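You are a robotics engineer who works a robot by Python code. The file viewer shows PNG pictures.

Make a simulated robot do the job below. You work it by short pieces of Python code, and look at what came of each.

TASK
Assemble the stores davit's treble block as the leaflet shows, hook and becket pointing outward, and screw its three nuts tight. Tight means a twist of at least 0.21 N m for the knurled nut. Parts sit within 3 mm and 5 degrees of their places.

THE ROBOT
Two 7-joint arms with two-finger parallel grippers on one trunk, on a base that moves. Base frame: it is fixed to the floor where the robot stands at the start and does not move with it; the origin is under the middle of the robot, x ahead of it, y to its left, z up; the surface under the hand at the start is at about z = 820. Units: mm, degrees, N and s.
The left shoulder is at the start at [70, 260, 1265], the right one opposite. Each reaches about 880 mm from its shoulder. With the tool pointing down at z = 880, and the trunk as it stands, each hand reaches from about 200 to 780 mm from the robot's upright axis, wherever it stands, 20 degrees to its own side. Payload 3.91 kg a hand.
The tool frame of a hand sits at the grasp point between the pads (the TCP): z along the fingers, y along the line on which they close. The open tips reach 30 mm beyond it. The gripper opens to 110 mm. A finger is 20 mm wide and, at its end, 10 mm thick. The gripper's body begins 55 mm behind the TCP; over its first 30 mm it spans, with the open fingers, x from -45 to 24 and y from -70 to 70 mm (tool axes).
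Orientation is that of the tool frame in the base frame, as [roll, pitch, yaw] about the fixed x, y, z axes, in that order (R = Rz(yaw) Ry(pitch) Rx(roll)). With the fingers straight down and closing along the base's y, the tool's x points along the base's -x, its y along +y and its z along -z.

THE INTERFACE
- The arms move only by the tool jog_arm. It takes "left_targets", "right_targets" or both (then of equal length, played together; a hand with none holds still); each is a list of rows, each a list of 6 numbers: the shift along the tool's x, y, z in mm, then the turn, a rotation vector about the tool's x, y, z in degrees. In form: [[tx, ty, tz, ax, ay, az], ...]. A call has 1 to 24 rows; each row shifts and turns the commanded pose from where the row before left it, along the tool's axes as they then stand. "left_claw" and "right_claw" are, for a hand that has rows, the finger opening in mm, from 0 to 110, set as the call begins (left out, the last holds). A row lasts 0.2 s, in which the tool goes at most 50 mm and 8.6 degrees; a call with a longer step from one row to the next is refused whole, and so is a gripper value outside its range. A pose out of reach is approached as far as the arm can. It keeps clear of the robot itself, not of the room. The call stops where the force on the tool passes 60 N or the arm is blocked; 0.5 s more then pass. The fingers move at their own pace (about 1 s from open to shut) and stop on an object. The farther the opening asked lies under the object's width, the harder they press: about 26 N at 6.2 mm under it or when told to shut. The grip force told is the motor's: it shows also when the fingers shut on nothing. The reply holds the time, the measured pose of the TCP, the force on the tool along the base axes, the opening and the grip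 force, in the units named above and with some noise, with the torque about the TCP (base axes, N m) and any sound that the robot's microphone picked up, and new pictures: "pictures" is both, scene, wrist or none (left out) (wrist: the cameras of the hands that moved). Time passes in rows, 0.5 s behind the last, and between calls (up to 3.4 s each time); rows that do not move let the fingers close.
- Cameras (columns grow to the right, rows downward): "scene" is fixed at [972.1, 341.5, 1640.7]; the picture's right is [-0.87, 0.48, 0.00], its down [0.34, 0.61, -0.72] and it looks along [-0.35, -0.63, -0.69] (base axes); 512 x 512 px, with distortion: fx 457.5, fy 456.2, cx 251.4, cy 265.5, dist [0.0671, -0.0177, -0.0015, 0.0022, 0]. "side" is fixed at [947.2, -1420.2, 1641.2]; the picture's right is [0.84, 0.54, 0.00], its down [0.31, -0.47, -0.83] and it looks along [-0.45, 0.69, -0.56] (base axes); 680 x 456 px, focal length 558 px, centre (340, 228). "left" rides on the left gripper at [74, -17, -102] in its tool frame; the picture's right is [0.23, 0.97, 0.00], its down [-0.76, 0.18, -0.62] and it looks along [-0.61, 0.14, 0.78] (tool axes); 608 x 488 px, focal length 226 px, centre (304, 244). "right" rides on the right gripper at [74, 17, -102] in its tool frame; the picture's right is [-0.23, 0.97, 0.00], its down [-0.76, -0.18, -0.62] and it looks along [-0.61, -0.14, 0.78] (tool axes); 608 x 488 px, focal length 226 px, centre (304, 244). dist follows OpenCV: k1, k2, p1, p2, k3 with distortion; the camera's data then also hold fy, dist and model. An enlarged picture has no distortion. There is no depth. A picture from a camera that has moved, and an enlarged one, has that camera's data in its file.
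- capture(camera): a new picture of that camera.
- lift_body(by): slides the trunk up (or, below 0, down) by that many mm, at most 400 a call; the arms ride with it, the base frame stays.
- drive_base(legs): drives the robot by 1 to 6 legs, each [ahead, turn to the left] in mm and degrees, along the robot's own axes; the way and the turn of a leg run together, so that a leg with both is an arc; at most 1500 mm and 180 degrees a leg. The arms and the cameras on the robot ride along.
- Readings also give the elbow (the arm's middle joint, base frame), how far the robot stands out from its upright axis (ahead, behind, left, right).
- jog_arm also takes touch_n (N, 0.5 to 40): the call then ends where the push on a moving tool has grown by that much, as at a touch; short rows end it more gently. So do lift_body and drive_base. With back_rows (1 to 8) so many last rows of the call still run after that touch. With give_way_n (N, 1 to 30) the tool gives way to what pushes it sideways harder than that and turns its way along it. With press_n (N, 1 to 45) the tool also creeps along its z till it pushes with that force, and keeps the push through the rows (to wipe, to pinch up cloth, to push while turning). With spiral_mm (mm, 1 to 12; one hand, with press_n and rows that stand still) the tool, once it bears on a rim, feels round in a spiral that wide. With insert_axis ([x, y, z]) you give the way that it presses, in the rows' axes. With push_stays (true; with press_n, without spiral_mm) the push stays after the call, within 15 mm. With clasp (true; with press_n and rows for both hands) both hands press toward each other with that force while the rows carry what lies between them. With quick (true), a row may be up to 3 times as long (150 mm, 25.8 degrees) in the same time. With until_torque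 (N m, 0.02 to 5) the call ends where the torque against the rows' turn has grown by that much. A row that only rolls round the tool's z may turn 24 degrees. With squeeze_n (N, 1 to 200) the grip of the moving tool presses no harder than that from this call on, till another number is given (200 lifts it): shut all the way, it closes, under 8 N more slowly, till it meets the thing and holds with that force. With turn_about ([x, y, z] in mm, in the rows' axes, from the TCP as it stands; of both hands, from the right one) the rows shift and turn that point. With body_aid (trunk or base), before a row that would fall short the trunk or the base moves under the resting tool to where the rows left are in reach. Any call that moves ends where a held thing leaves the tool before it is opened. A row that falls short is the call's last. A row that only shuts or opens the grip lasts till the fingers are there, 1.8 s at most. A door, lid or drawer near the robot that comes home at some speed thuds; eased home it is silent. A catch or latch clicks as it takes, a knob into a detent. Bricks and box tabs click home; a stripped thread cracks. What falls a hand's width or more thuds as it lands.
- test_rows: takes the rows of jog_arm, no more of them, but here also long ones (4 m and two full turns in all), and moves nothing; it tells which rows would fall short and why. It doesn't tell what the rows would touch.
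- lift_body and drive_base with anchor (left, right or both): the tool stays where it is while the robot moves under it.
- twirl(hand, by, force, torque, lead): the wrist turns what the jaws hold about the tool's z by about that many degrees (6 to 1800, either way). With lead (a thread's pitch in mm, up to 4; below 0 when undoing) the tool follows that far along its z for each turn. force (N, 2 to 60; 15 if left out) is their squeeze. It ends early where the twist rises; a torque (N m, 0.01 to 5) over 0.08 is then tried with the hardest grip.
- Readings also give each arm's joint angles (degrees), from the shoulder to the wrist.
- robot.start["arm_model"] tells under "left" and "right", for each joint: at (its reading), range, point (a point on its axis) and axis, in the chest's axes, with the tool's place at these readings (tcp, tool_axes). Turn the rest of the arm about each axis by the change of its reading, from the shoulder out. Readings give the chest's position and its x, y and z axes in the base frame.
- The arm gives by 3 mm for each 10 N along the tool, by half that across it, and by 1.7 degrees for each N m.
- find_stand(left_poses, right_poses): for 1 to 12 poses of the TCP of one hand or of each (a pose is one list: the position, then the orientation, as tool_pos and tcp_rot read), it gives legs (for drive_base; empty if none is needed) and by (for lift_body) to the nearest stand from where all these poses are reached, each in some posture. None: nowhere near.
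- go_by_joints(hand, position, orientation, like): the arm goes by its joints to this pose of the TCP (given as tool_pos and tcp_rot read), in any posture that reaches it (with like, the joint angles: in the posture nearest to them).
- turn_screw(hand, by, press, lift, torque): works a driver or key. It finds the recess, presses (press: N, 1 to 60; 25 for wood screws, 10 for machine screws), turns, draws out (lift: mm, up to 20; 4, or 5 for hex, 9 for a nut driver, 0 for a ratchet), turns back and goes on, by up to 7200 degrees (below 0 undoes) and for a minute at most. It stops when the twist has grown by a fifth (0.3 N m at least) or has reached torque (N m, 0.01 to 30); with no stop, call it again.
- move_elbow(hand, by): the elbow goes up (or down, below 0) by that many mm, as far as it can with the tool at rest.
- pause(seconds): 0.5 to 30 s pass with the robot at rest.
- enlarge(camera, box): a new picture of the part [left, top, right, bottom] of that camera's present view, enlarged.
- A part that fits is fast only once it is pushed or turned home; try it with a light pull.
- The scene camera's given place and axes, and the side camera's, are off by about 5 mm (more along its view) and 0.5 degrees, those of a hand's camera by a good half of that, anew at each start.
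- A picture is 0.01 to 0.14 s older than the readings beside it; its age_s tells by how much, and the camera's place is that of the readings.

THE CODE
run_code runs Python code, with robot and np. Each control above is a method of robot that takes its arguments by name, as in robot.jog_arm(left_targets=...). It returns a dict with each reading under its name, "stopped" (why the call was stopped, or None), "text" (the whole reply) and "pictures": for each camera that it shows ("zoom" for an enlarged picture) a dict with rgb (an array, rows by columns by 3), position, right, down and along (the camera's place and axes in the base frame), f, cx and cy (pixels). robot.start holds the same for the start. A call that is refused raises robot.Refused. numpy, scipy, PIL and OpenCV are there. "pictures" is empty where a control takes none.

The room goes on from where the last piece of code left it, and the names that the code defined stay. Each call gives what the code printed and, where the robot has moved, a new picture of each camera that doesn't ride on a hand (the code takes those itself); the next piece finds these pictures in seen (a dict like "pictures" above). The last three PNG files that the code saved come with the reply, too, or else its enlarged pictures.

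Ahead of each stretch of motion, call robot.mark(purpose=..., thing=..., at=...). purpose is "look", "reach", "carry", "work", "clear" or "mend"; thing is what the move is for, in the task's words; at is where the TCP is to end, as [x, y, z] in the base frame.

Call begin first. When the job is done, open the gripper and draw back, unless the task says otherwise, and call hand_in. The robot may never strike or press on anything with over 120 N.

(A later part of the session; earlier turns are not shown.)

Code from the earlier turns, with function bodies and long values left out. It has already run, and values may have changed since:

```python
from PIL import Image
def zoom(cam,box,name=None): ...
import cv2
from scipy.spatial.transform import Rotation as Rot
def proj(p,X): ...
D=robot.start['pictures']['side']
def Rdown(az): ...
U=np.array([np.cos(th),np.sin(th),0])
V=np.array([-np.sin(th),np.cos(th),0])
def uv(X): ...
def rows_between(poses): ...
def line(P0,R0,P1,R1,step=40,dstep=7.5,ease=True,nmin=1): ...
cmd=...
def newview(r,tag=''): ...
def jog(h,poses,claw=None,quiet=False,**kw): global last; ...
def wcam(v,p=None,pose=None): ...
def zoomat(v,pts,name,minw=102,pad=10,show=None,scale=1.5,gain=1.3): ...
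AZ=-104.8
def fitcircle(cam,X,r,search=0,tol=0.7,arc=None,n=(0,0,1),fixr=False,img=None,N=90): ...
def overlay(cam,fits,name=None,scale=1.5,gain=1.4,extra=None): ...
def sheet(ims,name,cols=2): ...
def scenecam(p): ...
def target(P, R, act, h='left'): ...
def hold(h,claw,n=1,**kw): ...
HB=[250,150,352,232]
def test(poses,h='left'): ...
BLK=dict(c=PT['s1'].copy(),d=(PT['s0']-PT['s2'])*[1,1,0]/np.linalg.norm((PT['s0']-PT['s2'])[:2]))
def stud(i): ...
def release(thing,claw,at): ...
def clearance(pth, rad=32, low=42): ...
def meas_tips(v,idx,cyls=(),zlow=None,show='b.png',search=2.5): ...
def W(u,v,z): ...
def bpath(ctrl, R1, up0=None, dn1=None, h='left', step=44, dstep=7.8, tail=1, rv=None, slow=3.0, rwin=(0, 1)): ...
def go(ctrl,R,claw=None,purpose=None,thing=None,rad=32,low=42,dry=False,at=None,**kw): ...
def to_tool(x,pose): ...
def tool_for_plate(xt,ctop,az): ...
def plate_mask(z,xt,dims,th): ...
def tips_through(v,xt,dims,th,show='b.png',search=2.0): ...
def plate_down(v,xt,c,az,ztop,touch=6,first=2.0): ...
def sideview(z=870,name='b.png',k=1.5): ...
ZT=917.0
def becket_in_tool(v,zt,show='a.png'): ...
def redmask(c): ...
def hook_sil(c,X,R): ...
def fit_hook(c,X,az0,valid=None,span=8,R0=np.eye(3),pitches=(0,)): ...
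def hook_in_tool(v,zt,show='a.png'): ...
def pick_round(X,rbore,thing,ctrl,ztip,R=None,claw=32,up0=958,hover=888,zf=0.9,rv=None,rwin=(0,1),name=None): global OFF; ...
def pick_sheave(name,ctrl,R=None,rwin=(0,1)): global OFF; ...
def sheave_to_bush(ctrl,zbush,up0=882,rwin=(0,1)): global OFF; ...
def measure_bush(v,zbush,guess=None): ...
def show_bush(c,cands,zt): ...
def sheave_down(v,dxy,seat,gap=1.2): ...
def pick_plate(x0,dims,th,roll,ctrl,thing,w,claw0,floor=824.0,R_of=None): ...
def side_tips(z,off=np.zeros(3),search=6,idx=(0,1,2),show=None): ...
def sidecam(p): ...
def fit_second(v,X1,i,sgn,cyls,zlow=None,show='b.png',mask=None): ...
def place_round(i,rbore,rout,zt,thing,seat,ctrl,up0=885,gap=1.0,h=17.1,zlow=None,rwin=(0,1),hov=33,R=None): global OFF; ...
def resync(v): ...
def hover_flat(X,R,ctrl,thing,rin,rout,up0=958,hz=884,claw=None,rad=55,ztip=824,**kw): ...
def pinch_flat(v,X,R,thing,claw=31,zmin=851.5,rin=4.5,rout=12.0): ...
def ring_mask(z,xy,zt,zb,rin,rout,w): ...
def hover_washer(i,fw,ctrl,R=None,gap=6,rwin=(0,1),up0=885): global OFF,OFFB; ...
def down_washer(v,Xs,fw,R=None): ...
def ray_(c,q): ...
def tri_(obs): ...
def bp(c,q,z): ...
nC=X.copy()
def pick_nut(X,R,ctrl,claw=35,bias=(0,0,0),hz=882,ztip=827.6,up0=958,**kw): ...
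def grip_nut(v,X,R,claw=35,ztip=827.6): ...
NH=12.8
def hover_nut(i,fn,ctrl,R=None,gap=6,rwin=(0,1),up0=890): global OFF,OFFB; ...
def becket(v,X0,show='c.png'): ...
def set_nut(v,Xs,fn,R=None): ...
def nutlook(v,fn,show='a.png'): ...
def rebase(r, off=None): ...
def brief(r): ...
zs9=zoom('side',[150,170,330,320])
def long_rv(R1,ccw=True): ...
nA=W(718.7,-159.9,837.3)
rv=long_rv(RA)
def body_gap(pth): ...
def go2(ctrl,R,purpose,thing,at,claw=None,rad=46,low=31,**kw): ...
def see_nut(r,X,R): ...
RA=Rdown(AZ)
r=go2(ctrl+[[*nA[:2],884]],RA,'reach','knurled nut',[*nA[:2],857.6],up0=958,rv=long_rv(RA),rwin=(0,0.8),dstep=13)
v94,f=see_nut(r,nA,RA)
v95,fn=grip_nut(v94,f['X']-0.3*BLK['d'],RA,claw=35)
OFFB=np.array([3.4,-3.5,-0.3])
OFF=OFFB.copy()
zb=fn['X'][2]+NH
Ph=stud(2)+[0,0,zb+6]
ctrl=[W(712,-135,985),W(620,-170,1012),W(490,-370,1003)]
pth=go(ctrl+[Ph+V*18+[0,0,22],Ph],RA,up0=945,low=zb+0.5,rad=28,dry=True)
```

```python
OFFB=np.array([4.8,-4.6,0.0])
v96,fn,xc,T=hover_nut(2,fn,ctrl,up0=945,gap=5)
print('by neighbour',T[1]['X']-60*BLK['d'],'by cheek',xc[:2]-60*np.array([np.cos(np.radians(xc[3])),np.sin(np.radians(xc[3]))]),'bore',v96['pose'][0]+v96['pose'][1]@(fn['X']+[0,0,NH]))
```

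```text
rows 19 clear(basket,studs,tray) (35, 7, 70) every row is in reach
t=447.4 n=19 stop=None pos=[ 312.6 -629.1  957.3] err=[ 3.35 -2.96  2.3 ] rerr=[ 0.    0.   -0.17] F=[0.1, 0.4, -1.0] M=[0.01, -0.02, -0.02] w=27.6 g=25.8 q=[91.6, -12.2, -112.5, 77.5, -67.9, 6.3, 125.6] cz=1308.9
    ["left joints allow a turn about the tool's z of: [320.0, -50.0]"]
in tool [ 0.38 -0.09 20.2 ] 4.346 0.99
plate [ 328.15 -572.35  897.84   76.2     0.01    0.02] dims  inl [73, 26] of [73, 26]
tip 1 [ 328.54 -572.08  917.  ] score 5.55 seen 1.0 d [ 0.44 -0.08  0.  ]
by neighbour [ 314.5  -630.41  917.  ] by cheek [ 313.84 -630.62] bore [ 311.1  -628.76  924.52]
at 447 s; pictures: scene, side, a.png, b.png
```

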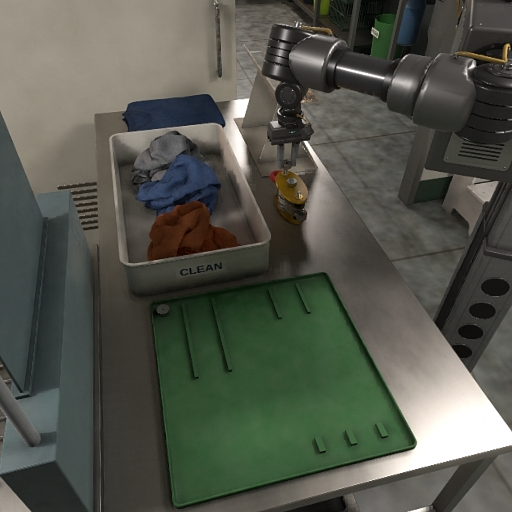

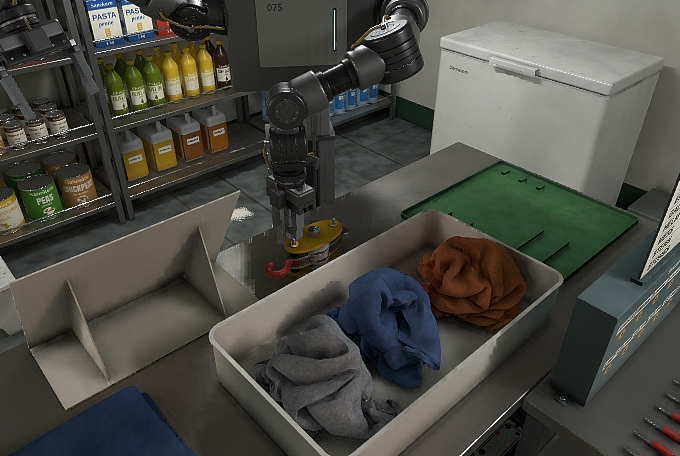

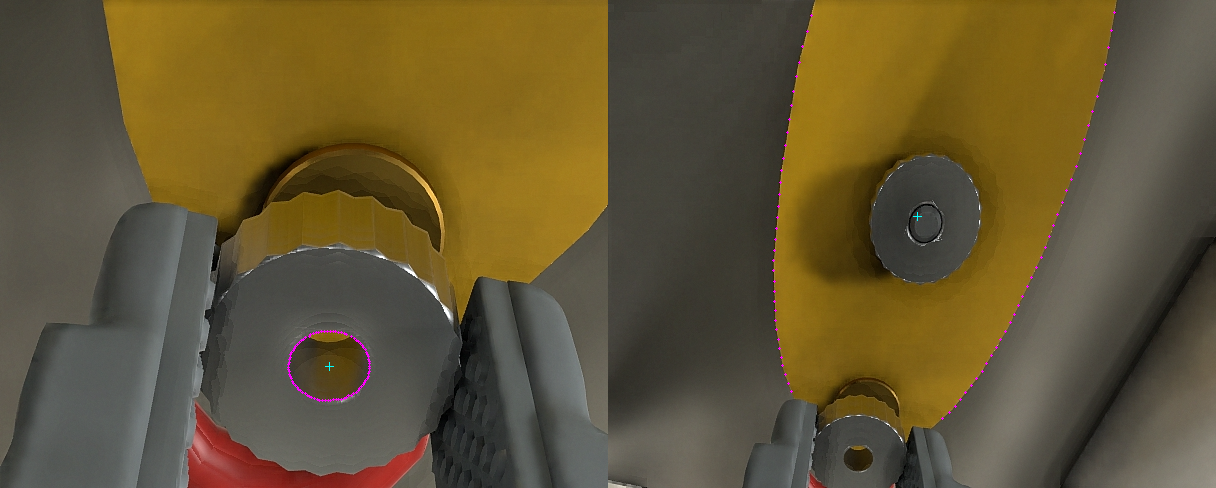

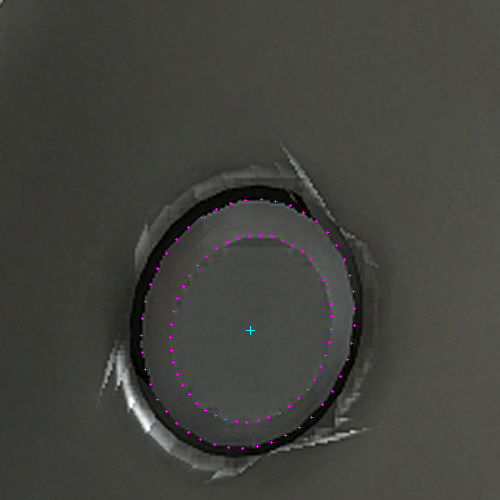

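```python
def set_nut(v,Xs,fn,R=None):
    R=Rdown(AZ) if R is None else R; zb=fn['X'][2]+NH
    Pend=np.r_[Xs[:2]-(R@np.r_[fn['X'][:2],0])[:2],Xs[2]+zb-11.5]; print('shift',Pend-v['pose'][0])
    Pe,Re=target(Pend,R,v['pose']); P0,R0=cmd['left']; Pm_=Pe+[0,0,11.5+3]
    r=jog('left',line(P0,R0,Pm_,Re,step=3,ease=False,nmin=2)+line(Pm_,Re,Pe,Re,step=2.5,ease=False)[1:],touch_n=4.5)
    v2_=newview(r,'nut on thread'); print('underside at',v2_['pose'][0][2]-zb)
    if r['stopped'] or 'a touch' in r['text']: resync(v2_)
    f=nutlook(v2_,fn); return v2_,f
Xs=np.r_[0.6*(T[1]['X']-60*BLK['d'])[:2]+0.4*np.array([313.84,-630.62]),ZT]
v97,fn2=set_nut(v96,Xs,fn)
T2=meas_tips(v97,[1],zlow=903,show=None); print('stud by neighbour',T2[1]['X']-60*BLK['d'],'bore',v97['pose'][0]+v97['pose'][1]@(fn2['X']+[0,0,NH]))
sideview(z=900);
```

```text
shift [  3.13  -1.77 -19.03]
t=449.8 n=8 stop=stopped in row 8 (left hand): the force on the tool changed by as much as was asked; the commanded pose now lies on the row's line, as far along as the tool got pos=[ 314.2 -630.3  940.2] err=[ 1.83 -2.39  4.22] rerr=[-0.06  0.02 -0.35] F=[0.2, 0.4, -0.2] M=[0.05, 0.04, 0.01] w=27.8 g=26.3 q=[90.6, -12.7, -114.9, 75.8, -65.7, 6.5, 124.7] cz=1307.5
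    ["left joints allow a turn about the tool's z of: [310.0, -50.0]", "stopped in row 8 (left hand): the force on the tool changed by as much as was asked; the commanded pose now lies on the row's line, as far along as the tool got"]
underside at 908.1996165033325
in tool [ 0.47 -0.1  20.2 ] 4.34 1.0
tip 1 [ 328.46 -572.4   917.  ] score 5.32 seen 1.0 d [ 0.36 -0.4   0.  ]
stud by neighbour [ 314.42 -630.73  917.  ] bore [ 314.28 -630.38  908.2 ]
at 450 s; pictures: scene, side, a.png, b.png
```

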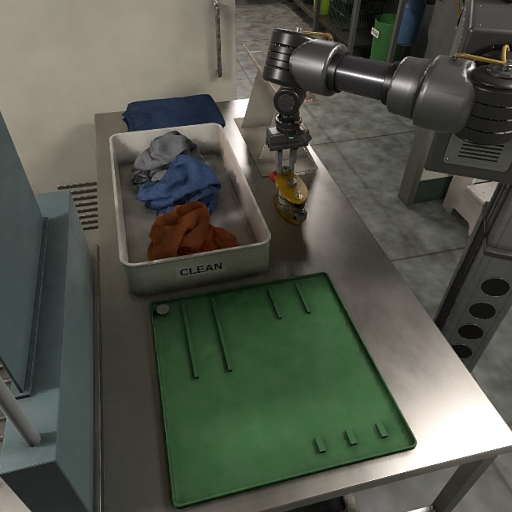

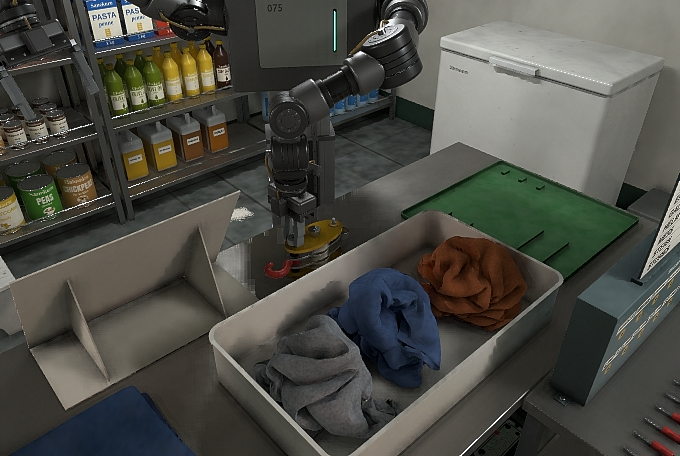

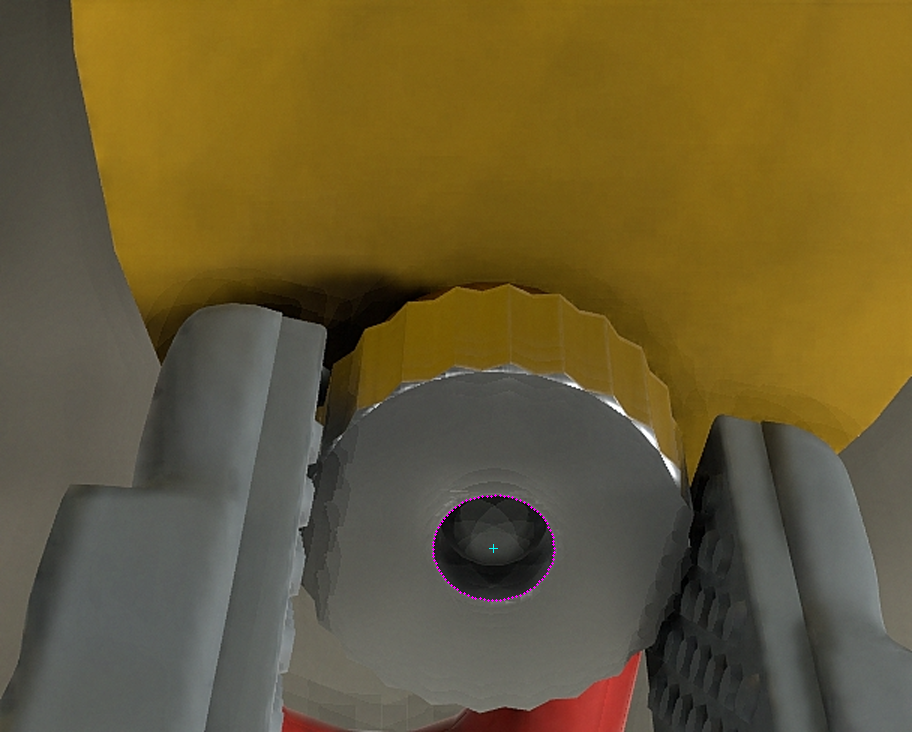

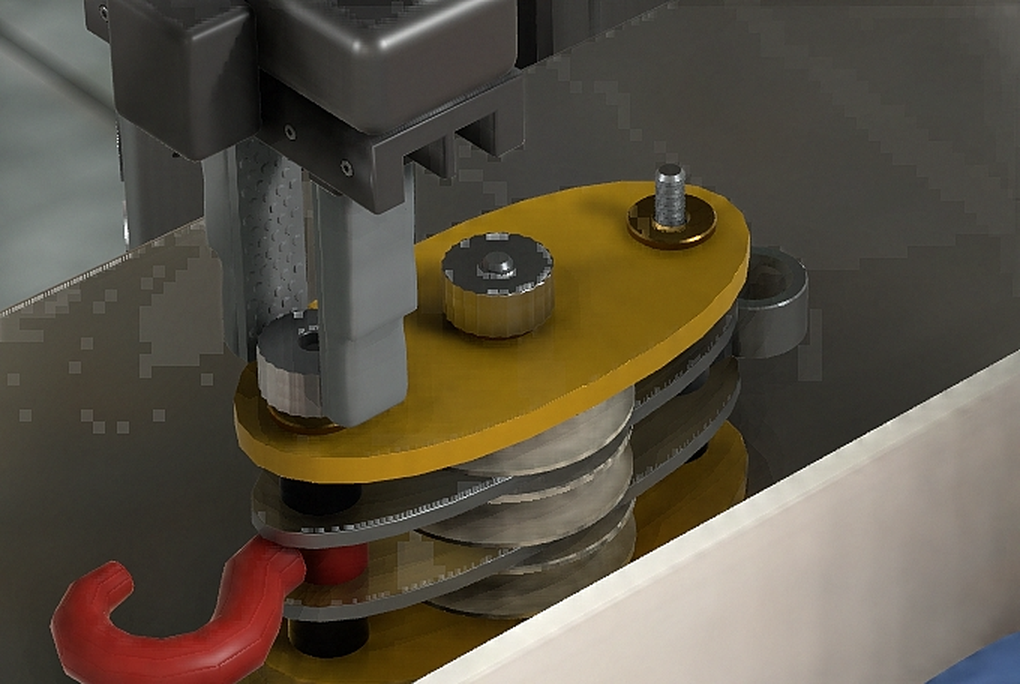

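```python
OFFB=np.array([1.8,-2.4,2.3])
robot.mark(purpose='work',thing='knurled nut',at=[314.3,-630.6,934.5])
r=robot.twirl(hand='left',by=1800,lead=1.25,torque=0.3,force=15); last=r
brief(r); print(r['stopped'])
v98=rebase(r); print(v98['pose'][0]); z=zoom('left',HB); v98['z']['held']=z; overlay(wcam(v98,z),[],'a.png',1.5,1.6); zsv=sideview(z=900)
```

```text
time_s: 515.3
left_tool_pos: [313.6, -629.2, 937.5]
left_tcp_rot: [179.6, 0.0, 146.0]
left_wrist_force: [0.5, 0.0, 0.1]
left_mean force: [0.11, 0.08, -0.72]
left_moment: [-0.02, -0.01, -0.04]
left_gripper_width: 43.6
left_finger_force: 0.0
left_joint angles: [97.6, -16.6, -127.8, 78.6, -52.0, 14.8, -157.8]
left_elbow: [417.2, -457.6, 1334.5]
fingers rolled: 1190.0
strokes: 9
None
[ 313.83 -629.95  938.18]
at 515 s; pictures: scene, side, a.png, b.png
```

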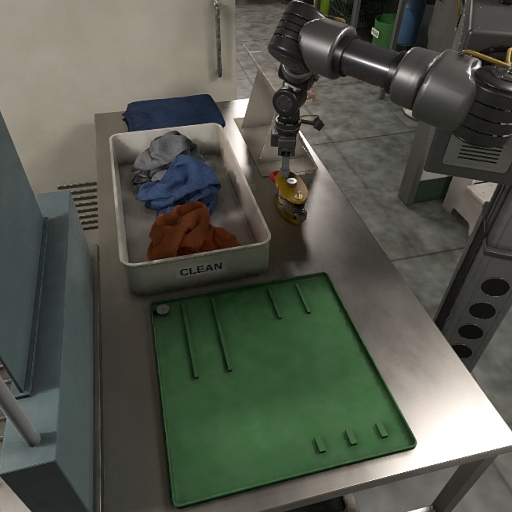

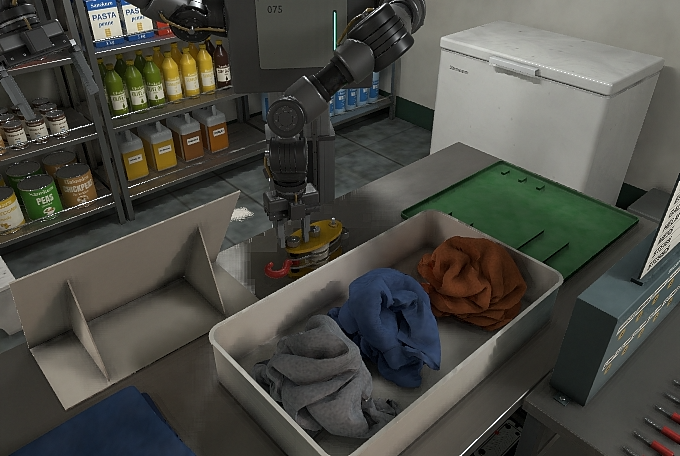

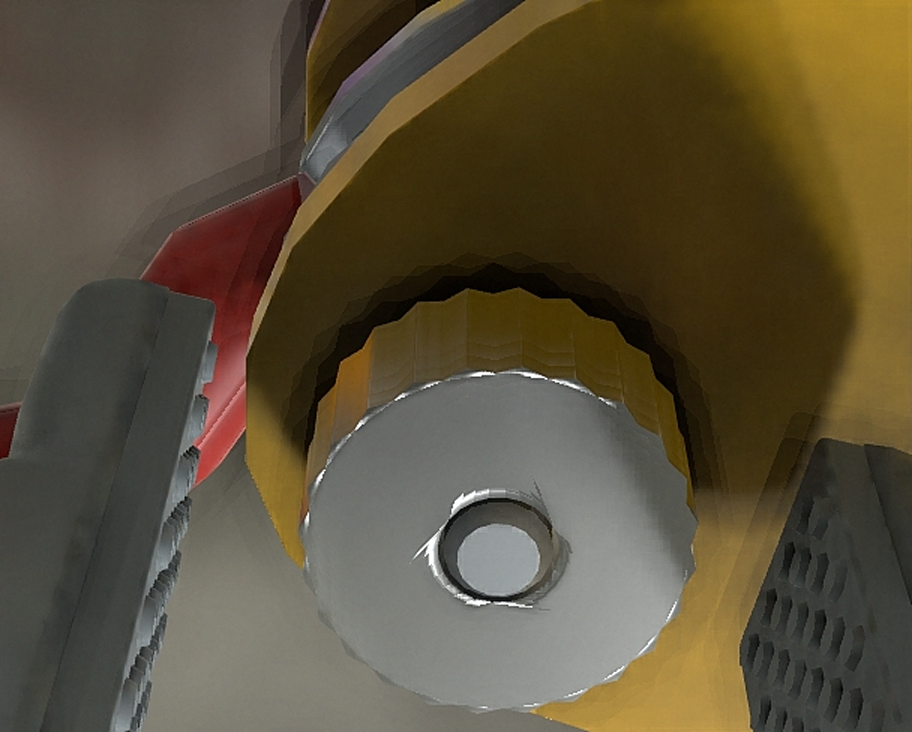

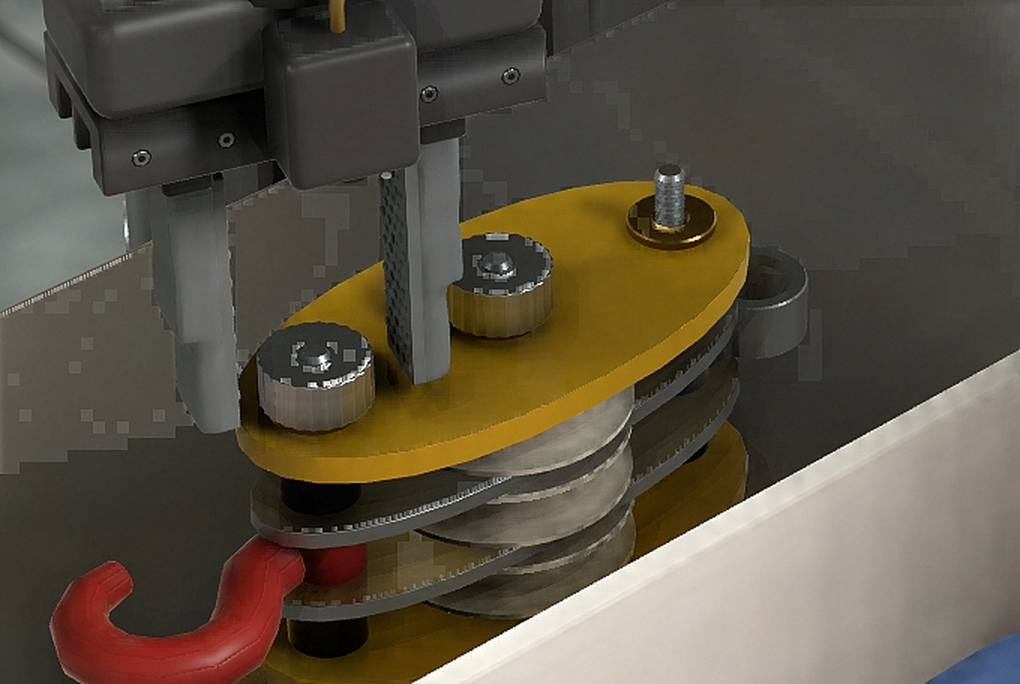

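```python
zs9b=zoom('side',[150,170,330,320]); a=zs9['rgb'][40:400,0:345].astype(np.float32).mean(2); b=zs9b['rgb'][40:400,0:345].astype(np.float32).mean(2)
sh=cv2.phaseCorrelate(a,b); print('stand shift px',sh, np.abs(a-b).mean()); assert np.hypot(*sh[0])<0.5
r=robot.twirl(hand='left',by=1000,lead=1.25,torque=0.3,force=15); last=r
brief(r); print(r['stopped'])
v99=rebase(r); print(v99['pose'][0]); z=zoom('left',HB); v99['z']['held']=z; overlay(wcam(v99,z),[],'a.png',1.5,1.6); zsv=sideview(z=900)
zs9b=zoom('side',[150,170,330,320]); b=zs9b['rgb'][40:400,0:345].astype(np.float32).mean(2); print('stand shift px',cv2.phaseCorrelate(a,b))
```

```text
stand shift px ((0.011591661478831838, -0.0011175011288173664), 0.9676835566096835) 0.975475
time_s: 549.0
left_tool_pos: [312.8, -630.5, 935.3]
left_tcp_rot: [-179.7, 0.3, -131.7]
left_wrist_force: [0.2, -0.5, -0.7]
left_mean force: [0.0, -0.07, -0.3]
left_moment: [-0.03, -0.01, 0.01]
left_gripper_width: 43.1
left_finger_force: 0.1
left_joint angles: [87.3, -12.1, -110.0, 73.7, -70.9, 2.7, -86.3]
left_elbow: [440.4, -447.7, 1275.7]
fingers rolled: 260.0
strokes: 4
stopped: it turns too hard, or the strokes slip, at about 0.23 N m
it turns too hard, or the strokes slip, at about 0.23 N m
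[ 313.95 -630.48  935.42]
stand shift px ((0.007831369797230536, -0.0026094608627715843), 0.9730554377149653)
at 549 s; pictures: scene, side, a.png, b.png
```

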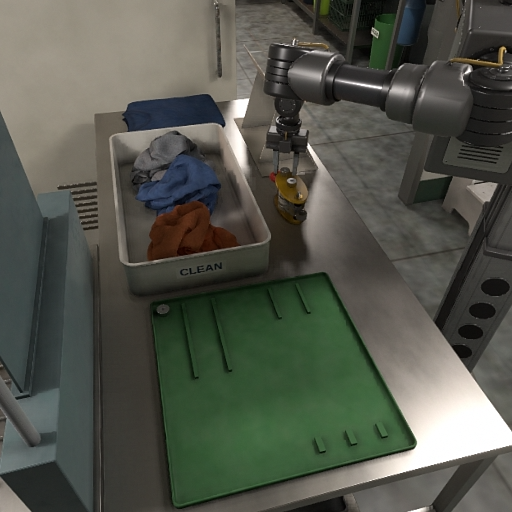

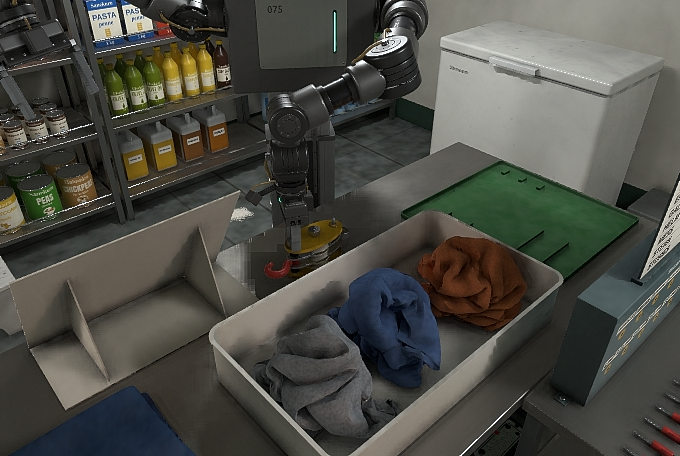

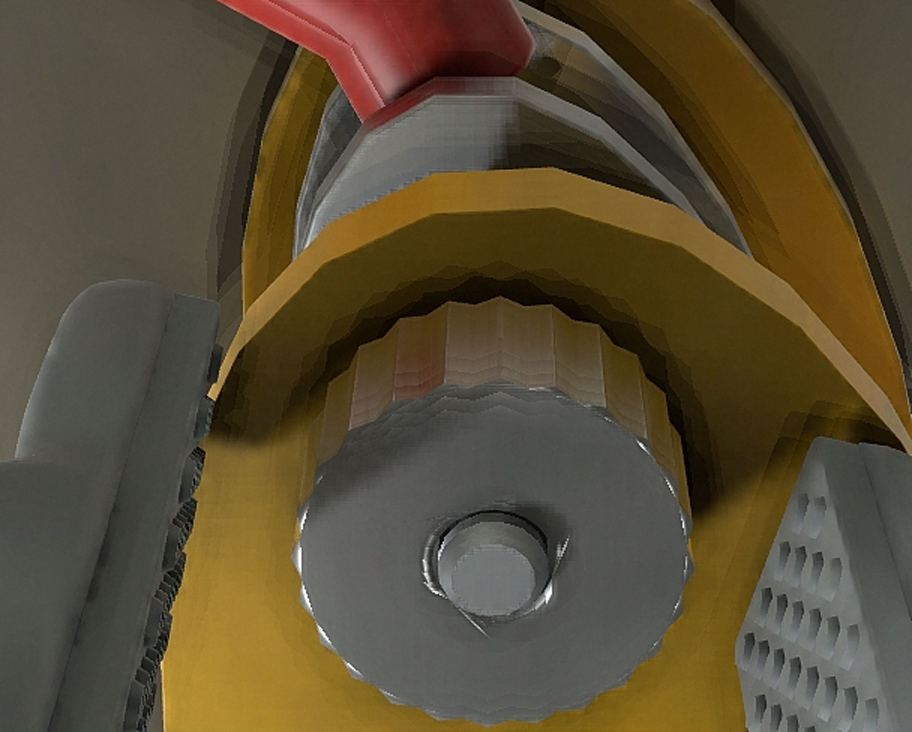

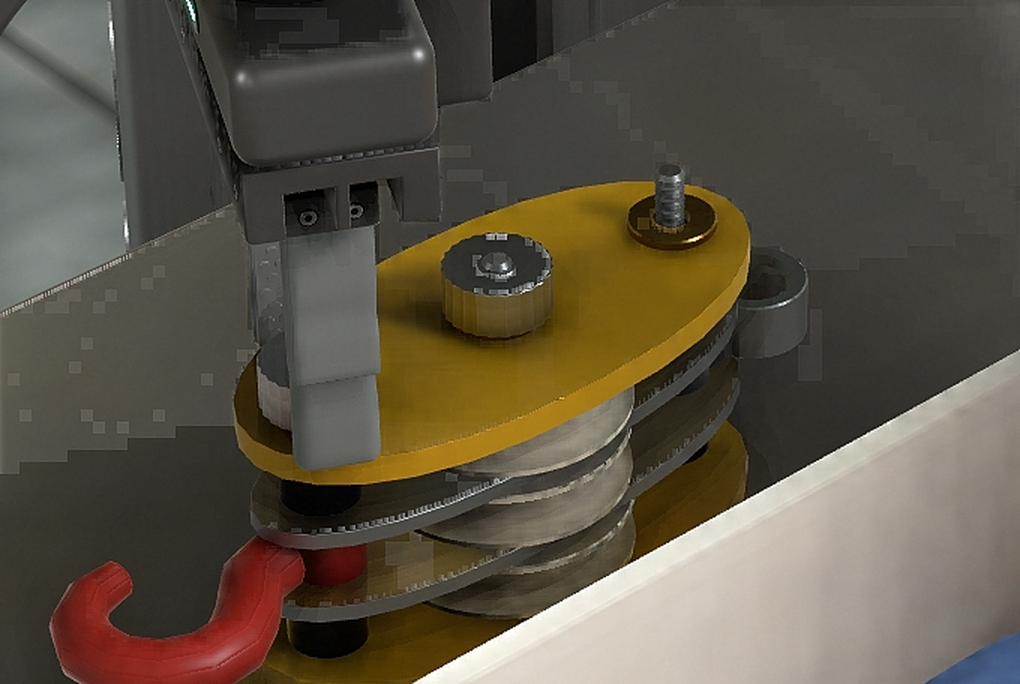

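```python
def nut_on_stud(v,ztop=914.6,show='c.png'):
    z=zoom('left',HB); c=wcam(v,z); P=v['pose'][0]
    f2=fitcircle(c,np.r_[P[:2],ztop],14.2,search=3,tol=0.8); g=fitcircle(c,np.r_[f2['X'][:2],ZT],2.97,search=1.5,tol=0.3)
    print('nut',f2['X'],round(f2['r'],2),round(f2['frac'],2),'tip',g['X'],round(g['r'],2),round(g['frac'],2),'hand',P); overlay(c,[f2,g],show,1.5,1.6); return f2,g
f2,g=nut_on_stud(v99)
R=v99['pose'][1]; yaw=np.degrees(np.arctan2(R[1,0],R[0,0])); Rv=Rdown(yaw-180); print(np.degrees(Rot.from_matrix(R@Rv.T).as_rotvec()))
```

```text
nut [ 314.68 -629.49  914.6 ] 14.18 0.49 tip [ 314.65 -629.57  917.  ] 3.01 0.83 hand [ 313.95 -630.48  935.42]
[-0.01 -0.44 -0.  ]
at 549 s; pictures: c.png
```

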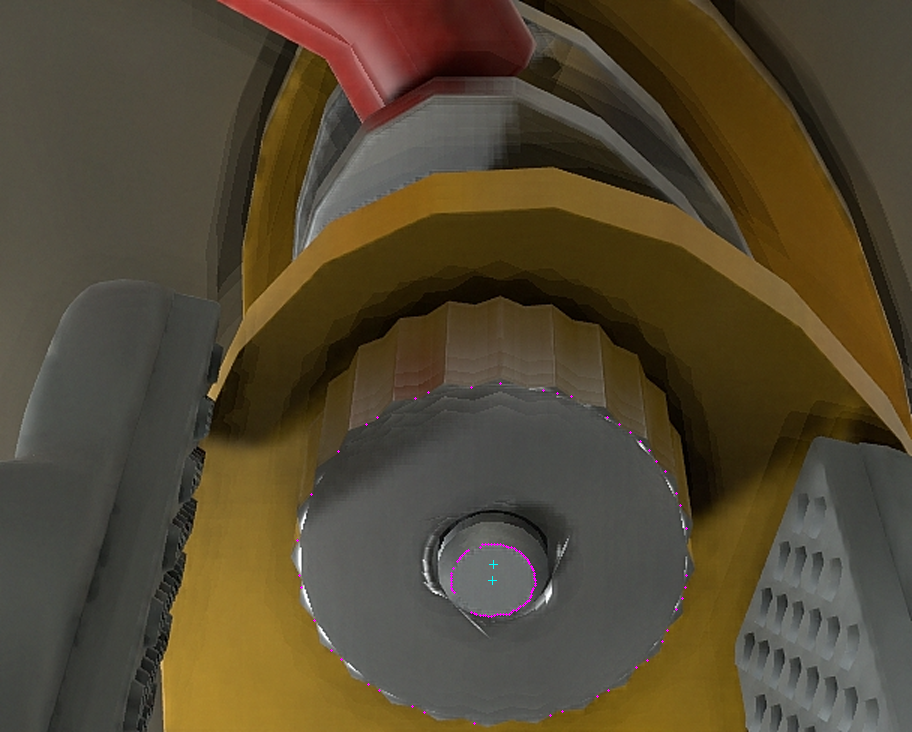

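```python
Pe,Re=target([g['X'][0]-0.15,g['X'][1]-0.2,932.8],Rv,v99['pose'])
r=jog('left',line(*cmd['left'],Pe,Re,nmin=2,ease=False),claw=33)
r=hold('left',0); v100=newview(r,'regrip'); z0=zoom('left',HB)
r=robot.jog_arm(left_targets=[[0,0,0,0,0,2.0]]*12,until_torque=0.3); last=r; brief(r)
v101=rebase(r); z1=zoom('left',HB); sheet([overlay(wcam(v100,z0),[],None,1,1.6),overlay(wcam(v101,z1),[],None,1,1.6)],'a.png')
print('turned',np.degrees(Rot.from_matrix(v100['pose'][1].T@v101['pose'][1]).as_rotvec())); zsv=sideview(z=900)
```

```text
t=549.8 n=2 stop=None pos=[ 315.1 -629.4  931.3] err=[ 2.4  -2.03  0.8 ] rerr=[ 0.02 -0.42  0.03] F=[0.7, 0.2, -0.2] M=[0.01, -0.02, 0.01] w=32.9 g=0.0 q=[87.1, -12.0, -110.1, 73.8, -70.8, 2.4, -86.4] cz=1304.7
    ["left joints allow a turn about the tool's z of: [110.0, -260.0]"]
t=550.5 n=1 stop=None pos=[ 315.3 -629.5  931.2] err=[ 2.6  -2.13  0.7 ] rerr=[-0.02  0.28 -0.07] F=[-0.7, 0.3, 0.0] M=[0.0, -0.02, 0.0] w=27.2 g=26.4 q=[87.0, -11.5, -109.9, 74.0, -70.4, 2.6, -86.7] cz=1304.7
    ["left joints allow a turn about the tool's z of: [110.0, -260.0]"]
time_s: 554.8
left_tool_pos: [315.4, -629.7, 931.1]
left_tcp_rot: [179.9, -0.3, -154.7]
left_wrist_force: [-0.2, -0.1, -0.2]
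left_moment: [-0.01, -0.03, -0.05]
left_gripper_width: 27.2
left_finger_force: 25.7
left_joint angles: [89.2, -12.4, -113.9, 74.9, -66.6, 5.5, -107.5]
left_elbow: [443.5, -446.4, 1285.0]
left joints allow a turn about the tool's z of: [80.0, -280.0]
stopped in row 12 (left hand): the torque grew by the amount asked; the commanded pose is now the measured one
turned [-0.05 -0.02 22.91]
at 555 s; pictures: scene, side, a.png, b.png
```

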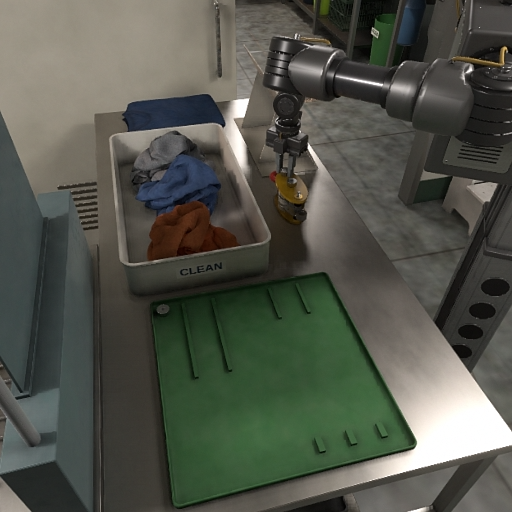

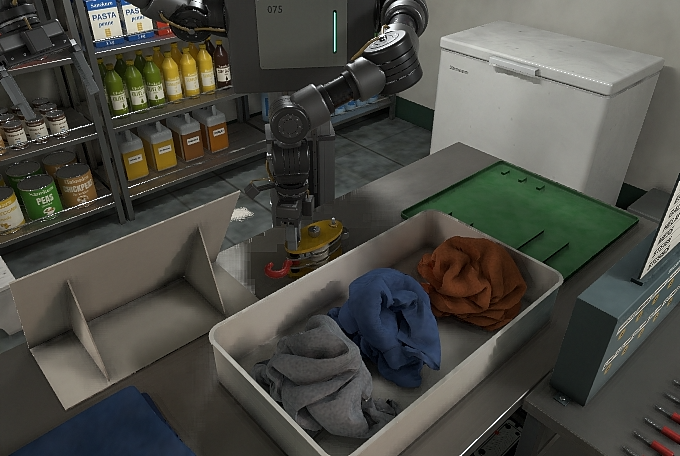

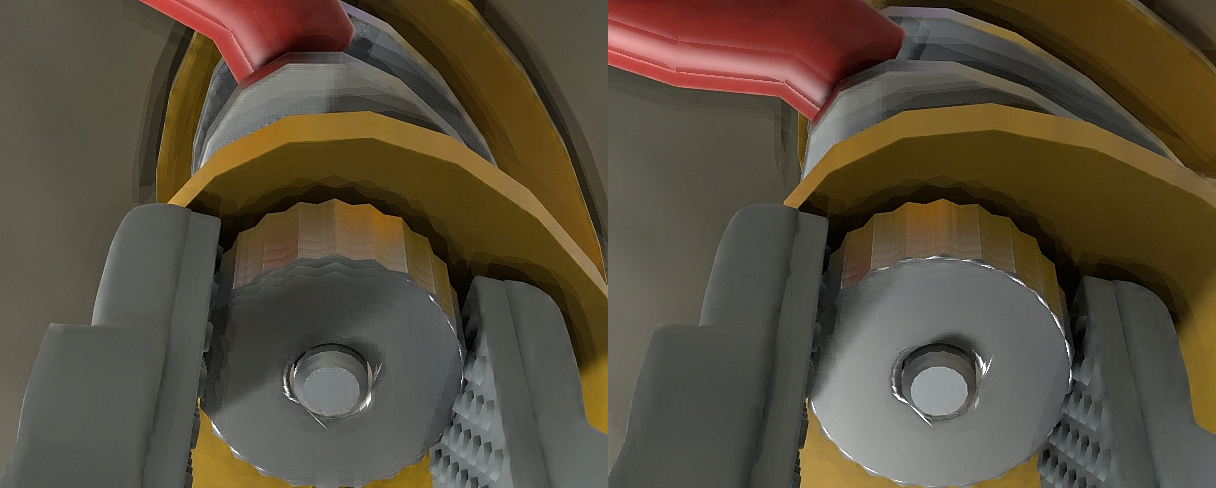

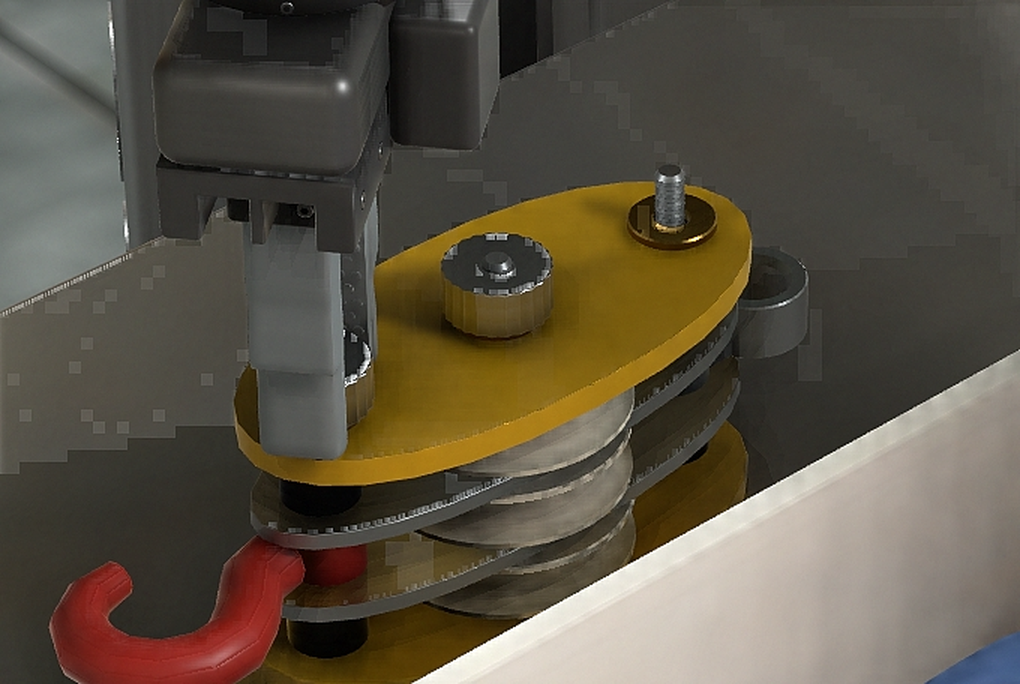

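```python
r=release('knurled nut',35,[315,-630,960]); v102=newview(r,'released nut 2'); f2,g=nut_on_stud(v102,show='a.png')
z=zoom('left',[150,0,450,240]); v102['z']['hook']=z
az,pt,im=fit_hook(wcam(v102,z),np.r_[g['X'][:2],860.5],AZ,pitches=(0,1,2,3)); print('wrist hook',az-AZ,pt)
OFF=np.array([-0.5,0.5,3.0]); RC_=Rdown(AZ-90); print(np.degrees(Rot.from_matrix(cmd['left'][1].T@RC_).as_rotvec()))
hv=nC+V*8; hv[2]=888
ctrl=[W(485,-370,1005),W(620,-170,1015),W(820,-130,1005),W(868,-148,960)]
r=go2(ctrl+[hv],RC_,'reach','knurled nut',[*nC[:2],857.8],up0=958,rwin=(0.08,0.85),dstep=12)
v103,f=see_nut(r,nC,RC_); zsv=sideview(z=900)
```

```text
nut [ 314.83 -630.17  914.6 ] 14.1 0.69 tip [ 314.84 -630.18  917.  ] 2.99 1.0 hand [ 315.23 -630.56  932.07]
wrist hook 0.5 3
[   0.34    0.04 -141.14]
rows 22 clear (40, 11, 32) body 15.4 every row is in reach
t=559.9 n=22 stop=None pos=[ 809.9 -355.5  887.4] err=[0.06 2.33 2.4 ] rerr=[-0.    0.    0.33] F=[-0.5, 0.5, -0.6] M=[0.0, 0.0, 0.0] w=35.2 g=0.0 q=[83.4, 35.9, -121.6, 46.4, -59.3, 19.3, -37.3] cz=1304.8
    ["left joints allow a turn about the tool's z of: [150.0, -240.0]"]
offset [0.57 1.67 3.02] tilt [0.08 0.02 0.31]
[ 807.59 -365.62  837.53] 4.343 1.0
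[ 807.57 -365.59  837.53] 14.165 0.54
at 560 s; pictures: scene, side, a.png, c.png, b.png
```

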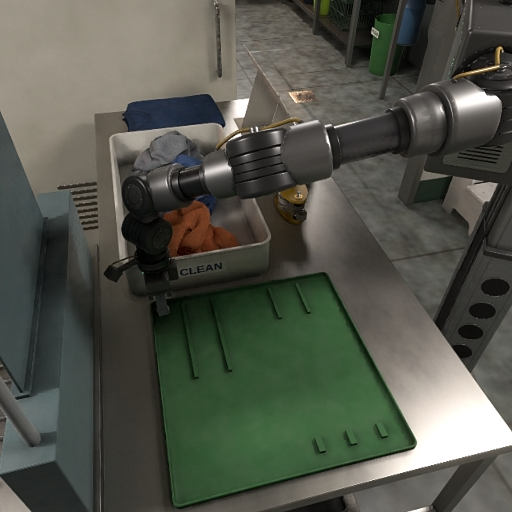

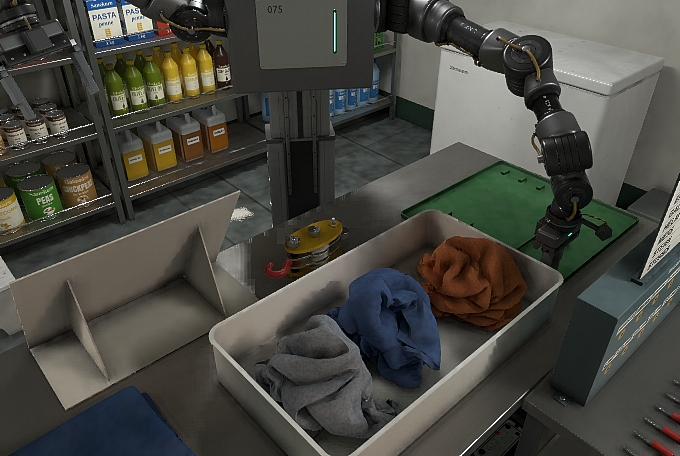

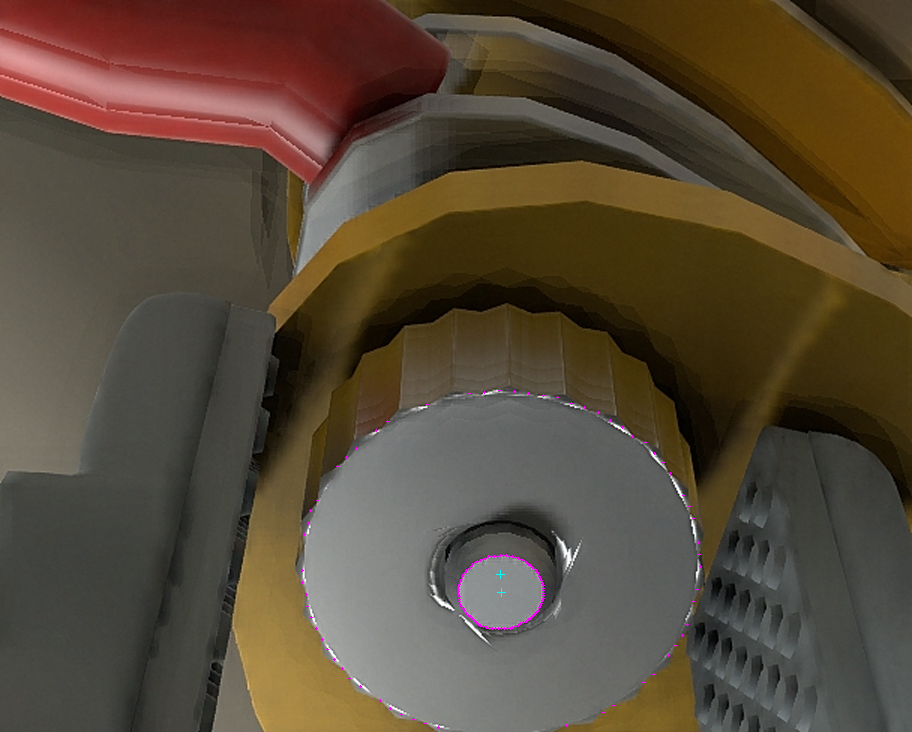

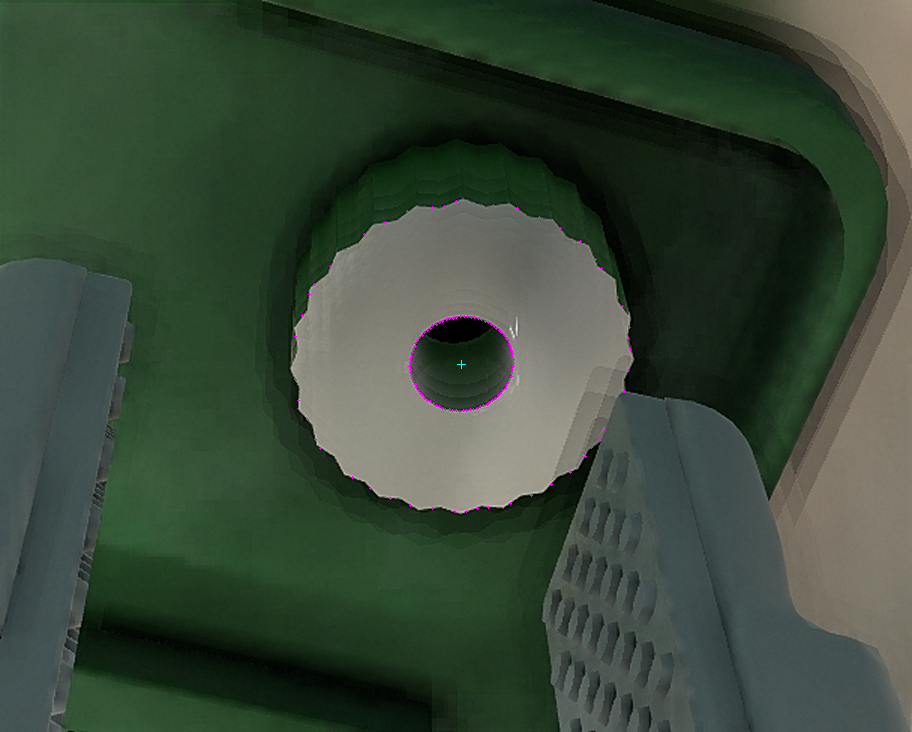

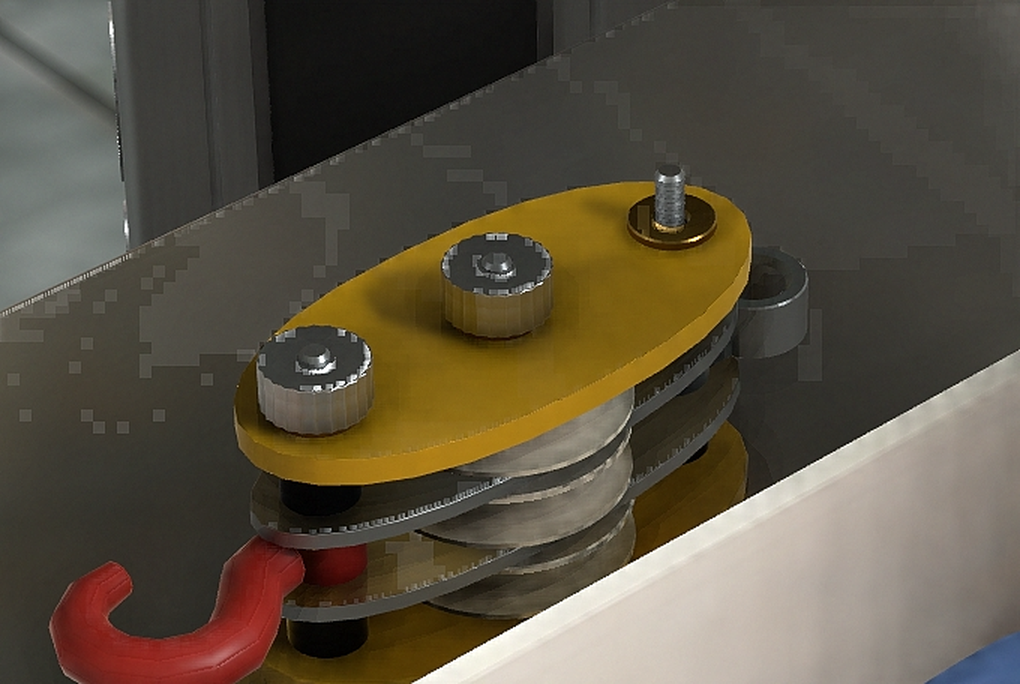

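```python
c=wcam(v103,v103['z']['p']); print('nut',uv(f['X']),'rim inner',bp(c,np.array([843,240])/1.5,833.5),bp(c,np.array([790,147])/1.5,833.5),'outer',bp(c,np.array([800,440])/1.5,833.5))
Image.fromarray(np.clip(v103['full']['rgb']*1.4,0,255).astype(np.uint8)).resize((1216,976),Image.LANCZOS).save('a.png')
zs11=zoom('scene',[110,235,200,325]); c11=scenecam(zs11); overlay(c11,[],'b.png',2,1.6)
q=proj(D,[807,-390,925]); zs12=zoom('side',[q[0]-57,q[1]-38,q[0]+57,q[1]+38]); overlay(sidecam(zs12),[],'c.png',1.5,1.5)
```

```text
nut [ 871.49 -162.43  837.53] rim inner [ 888.17 -190.68] [ 894.46 -183.45] outer [ 869.89 -194.31]
at 560 s; pictures: a.png, b.png, c.png
```

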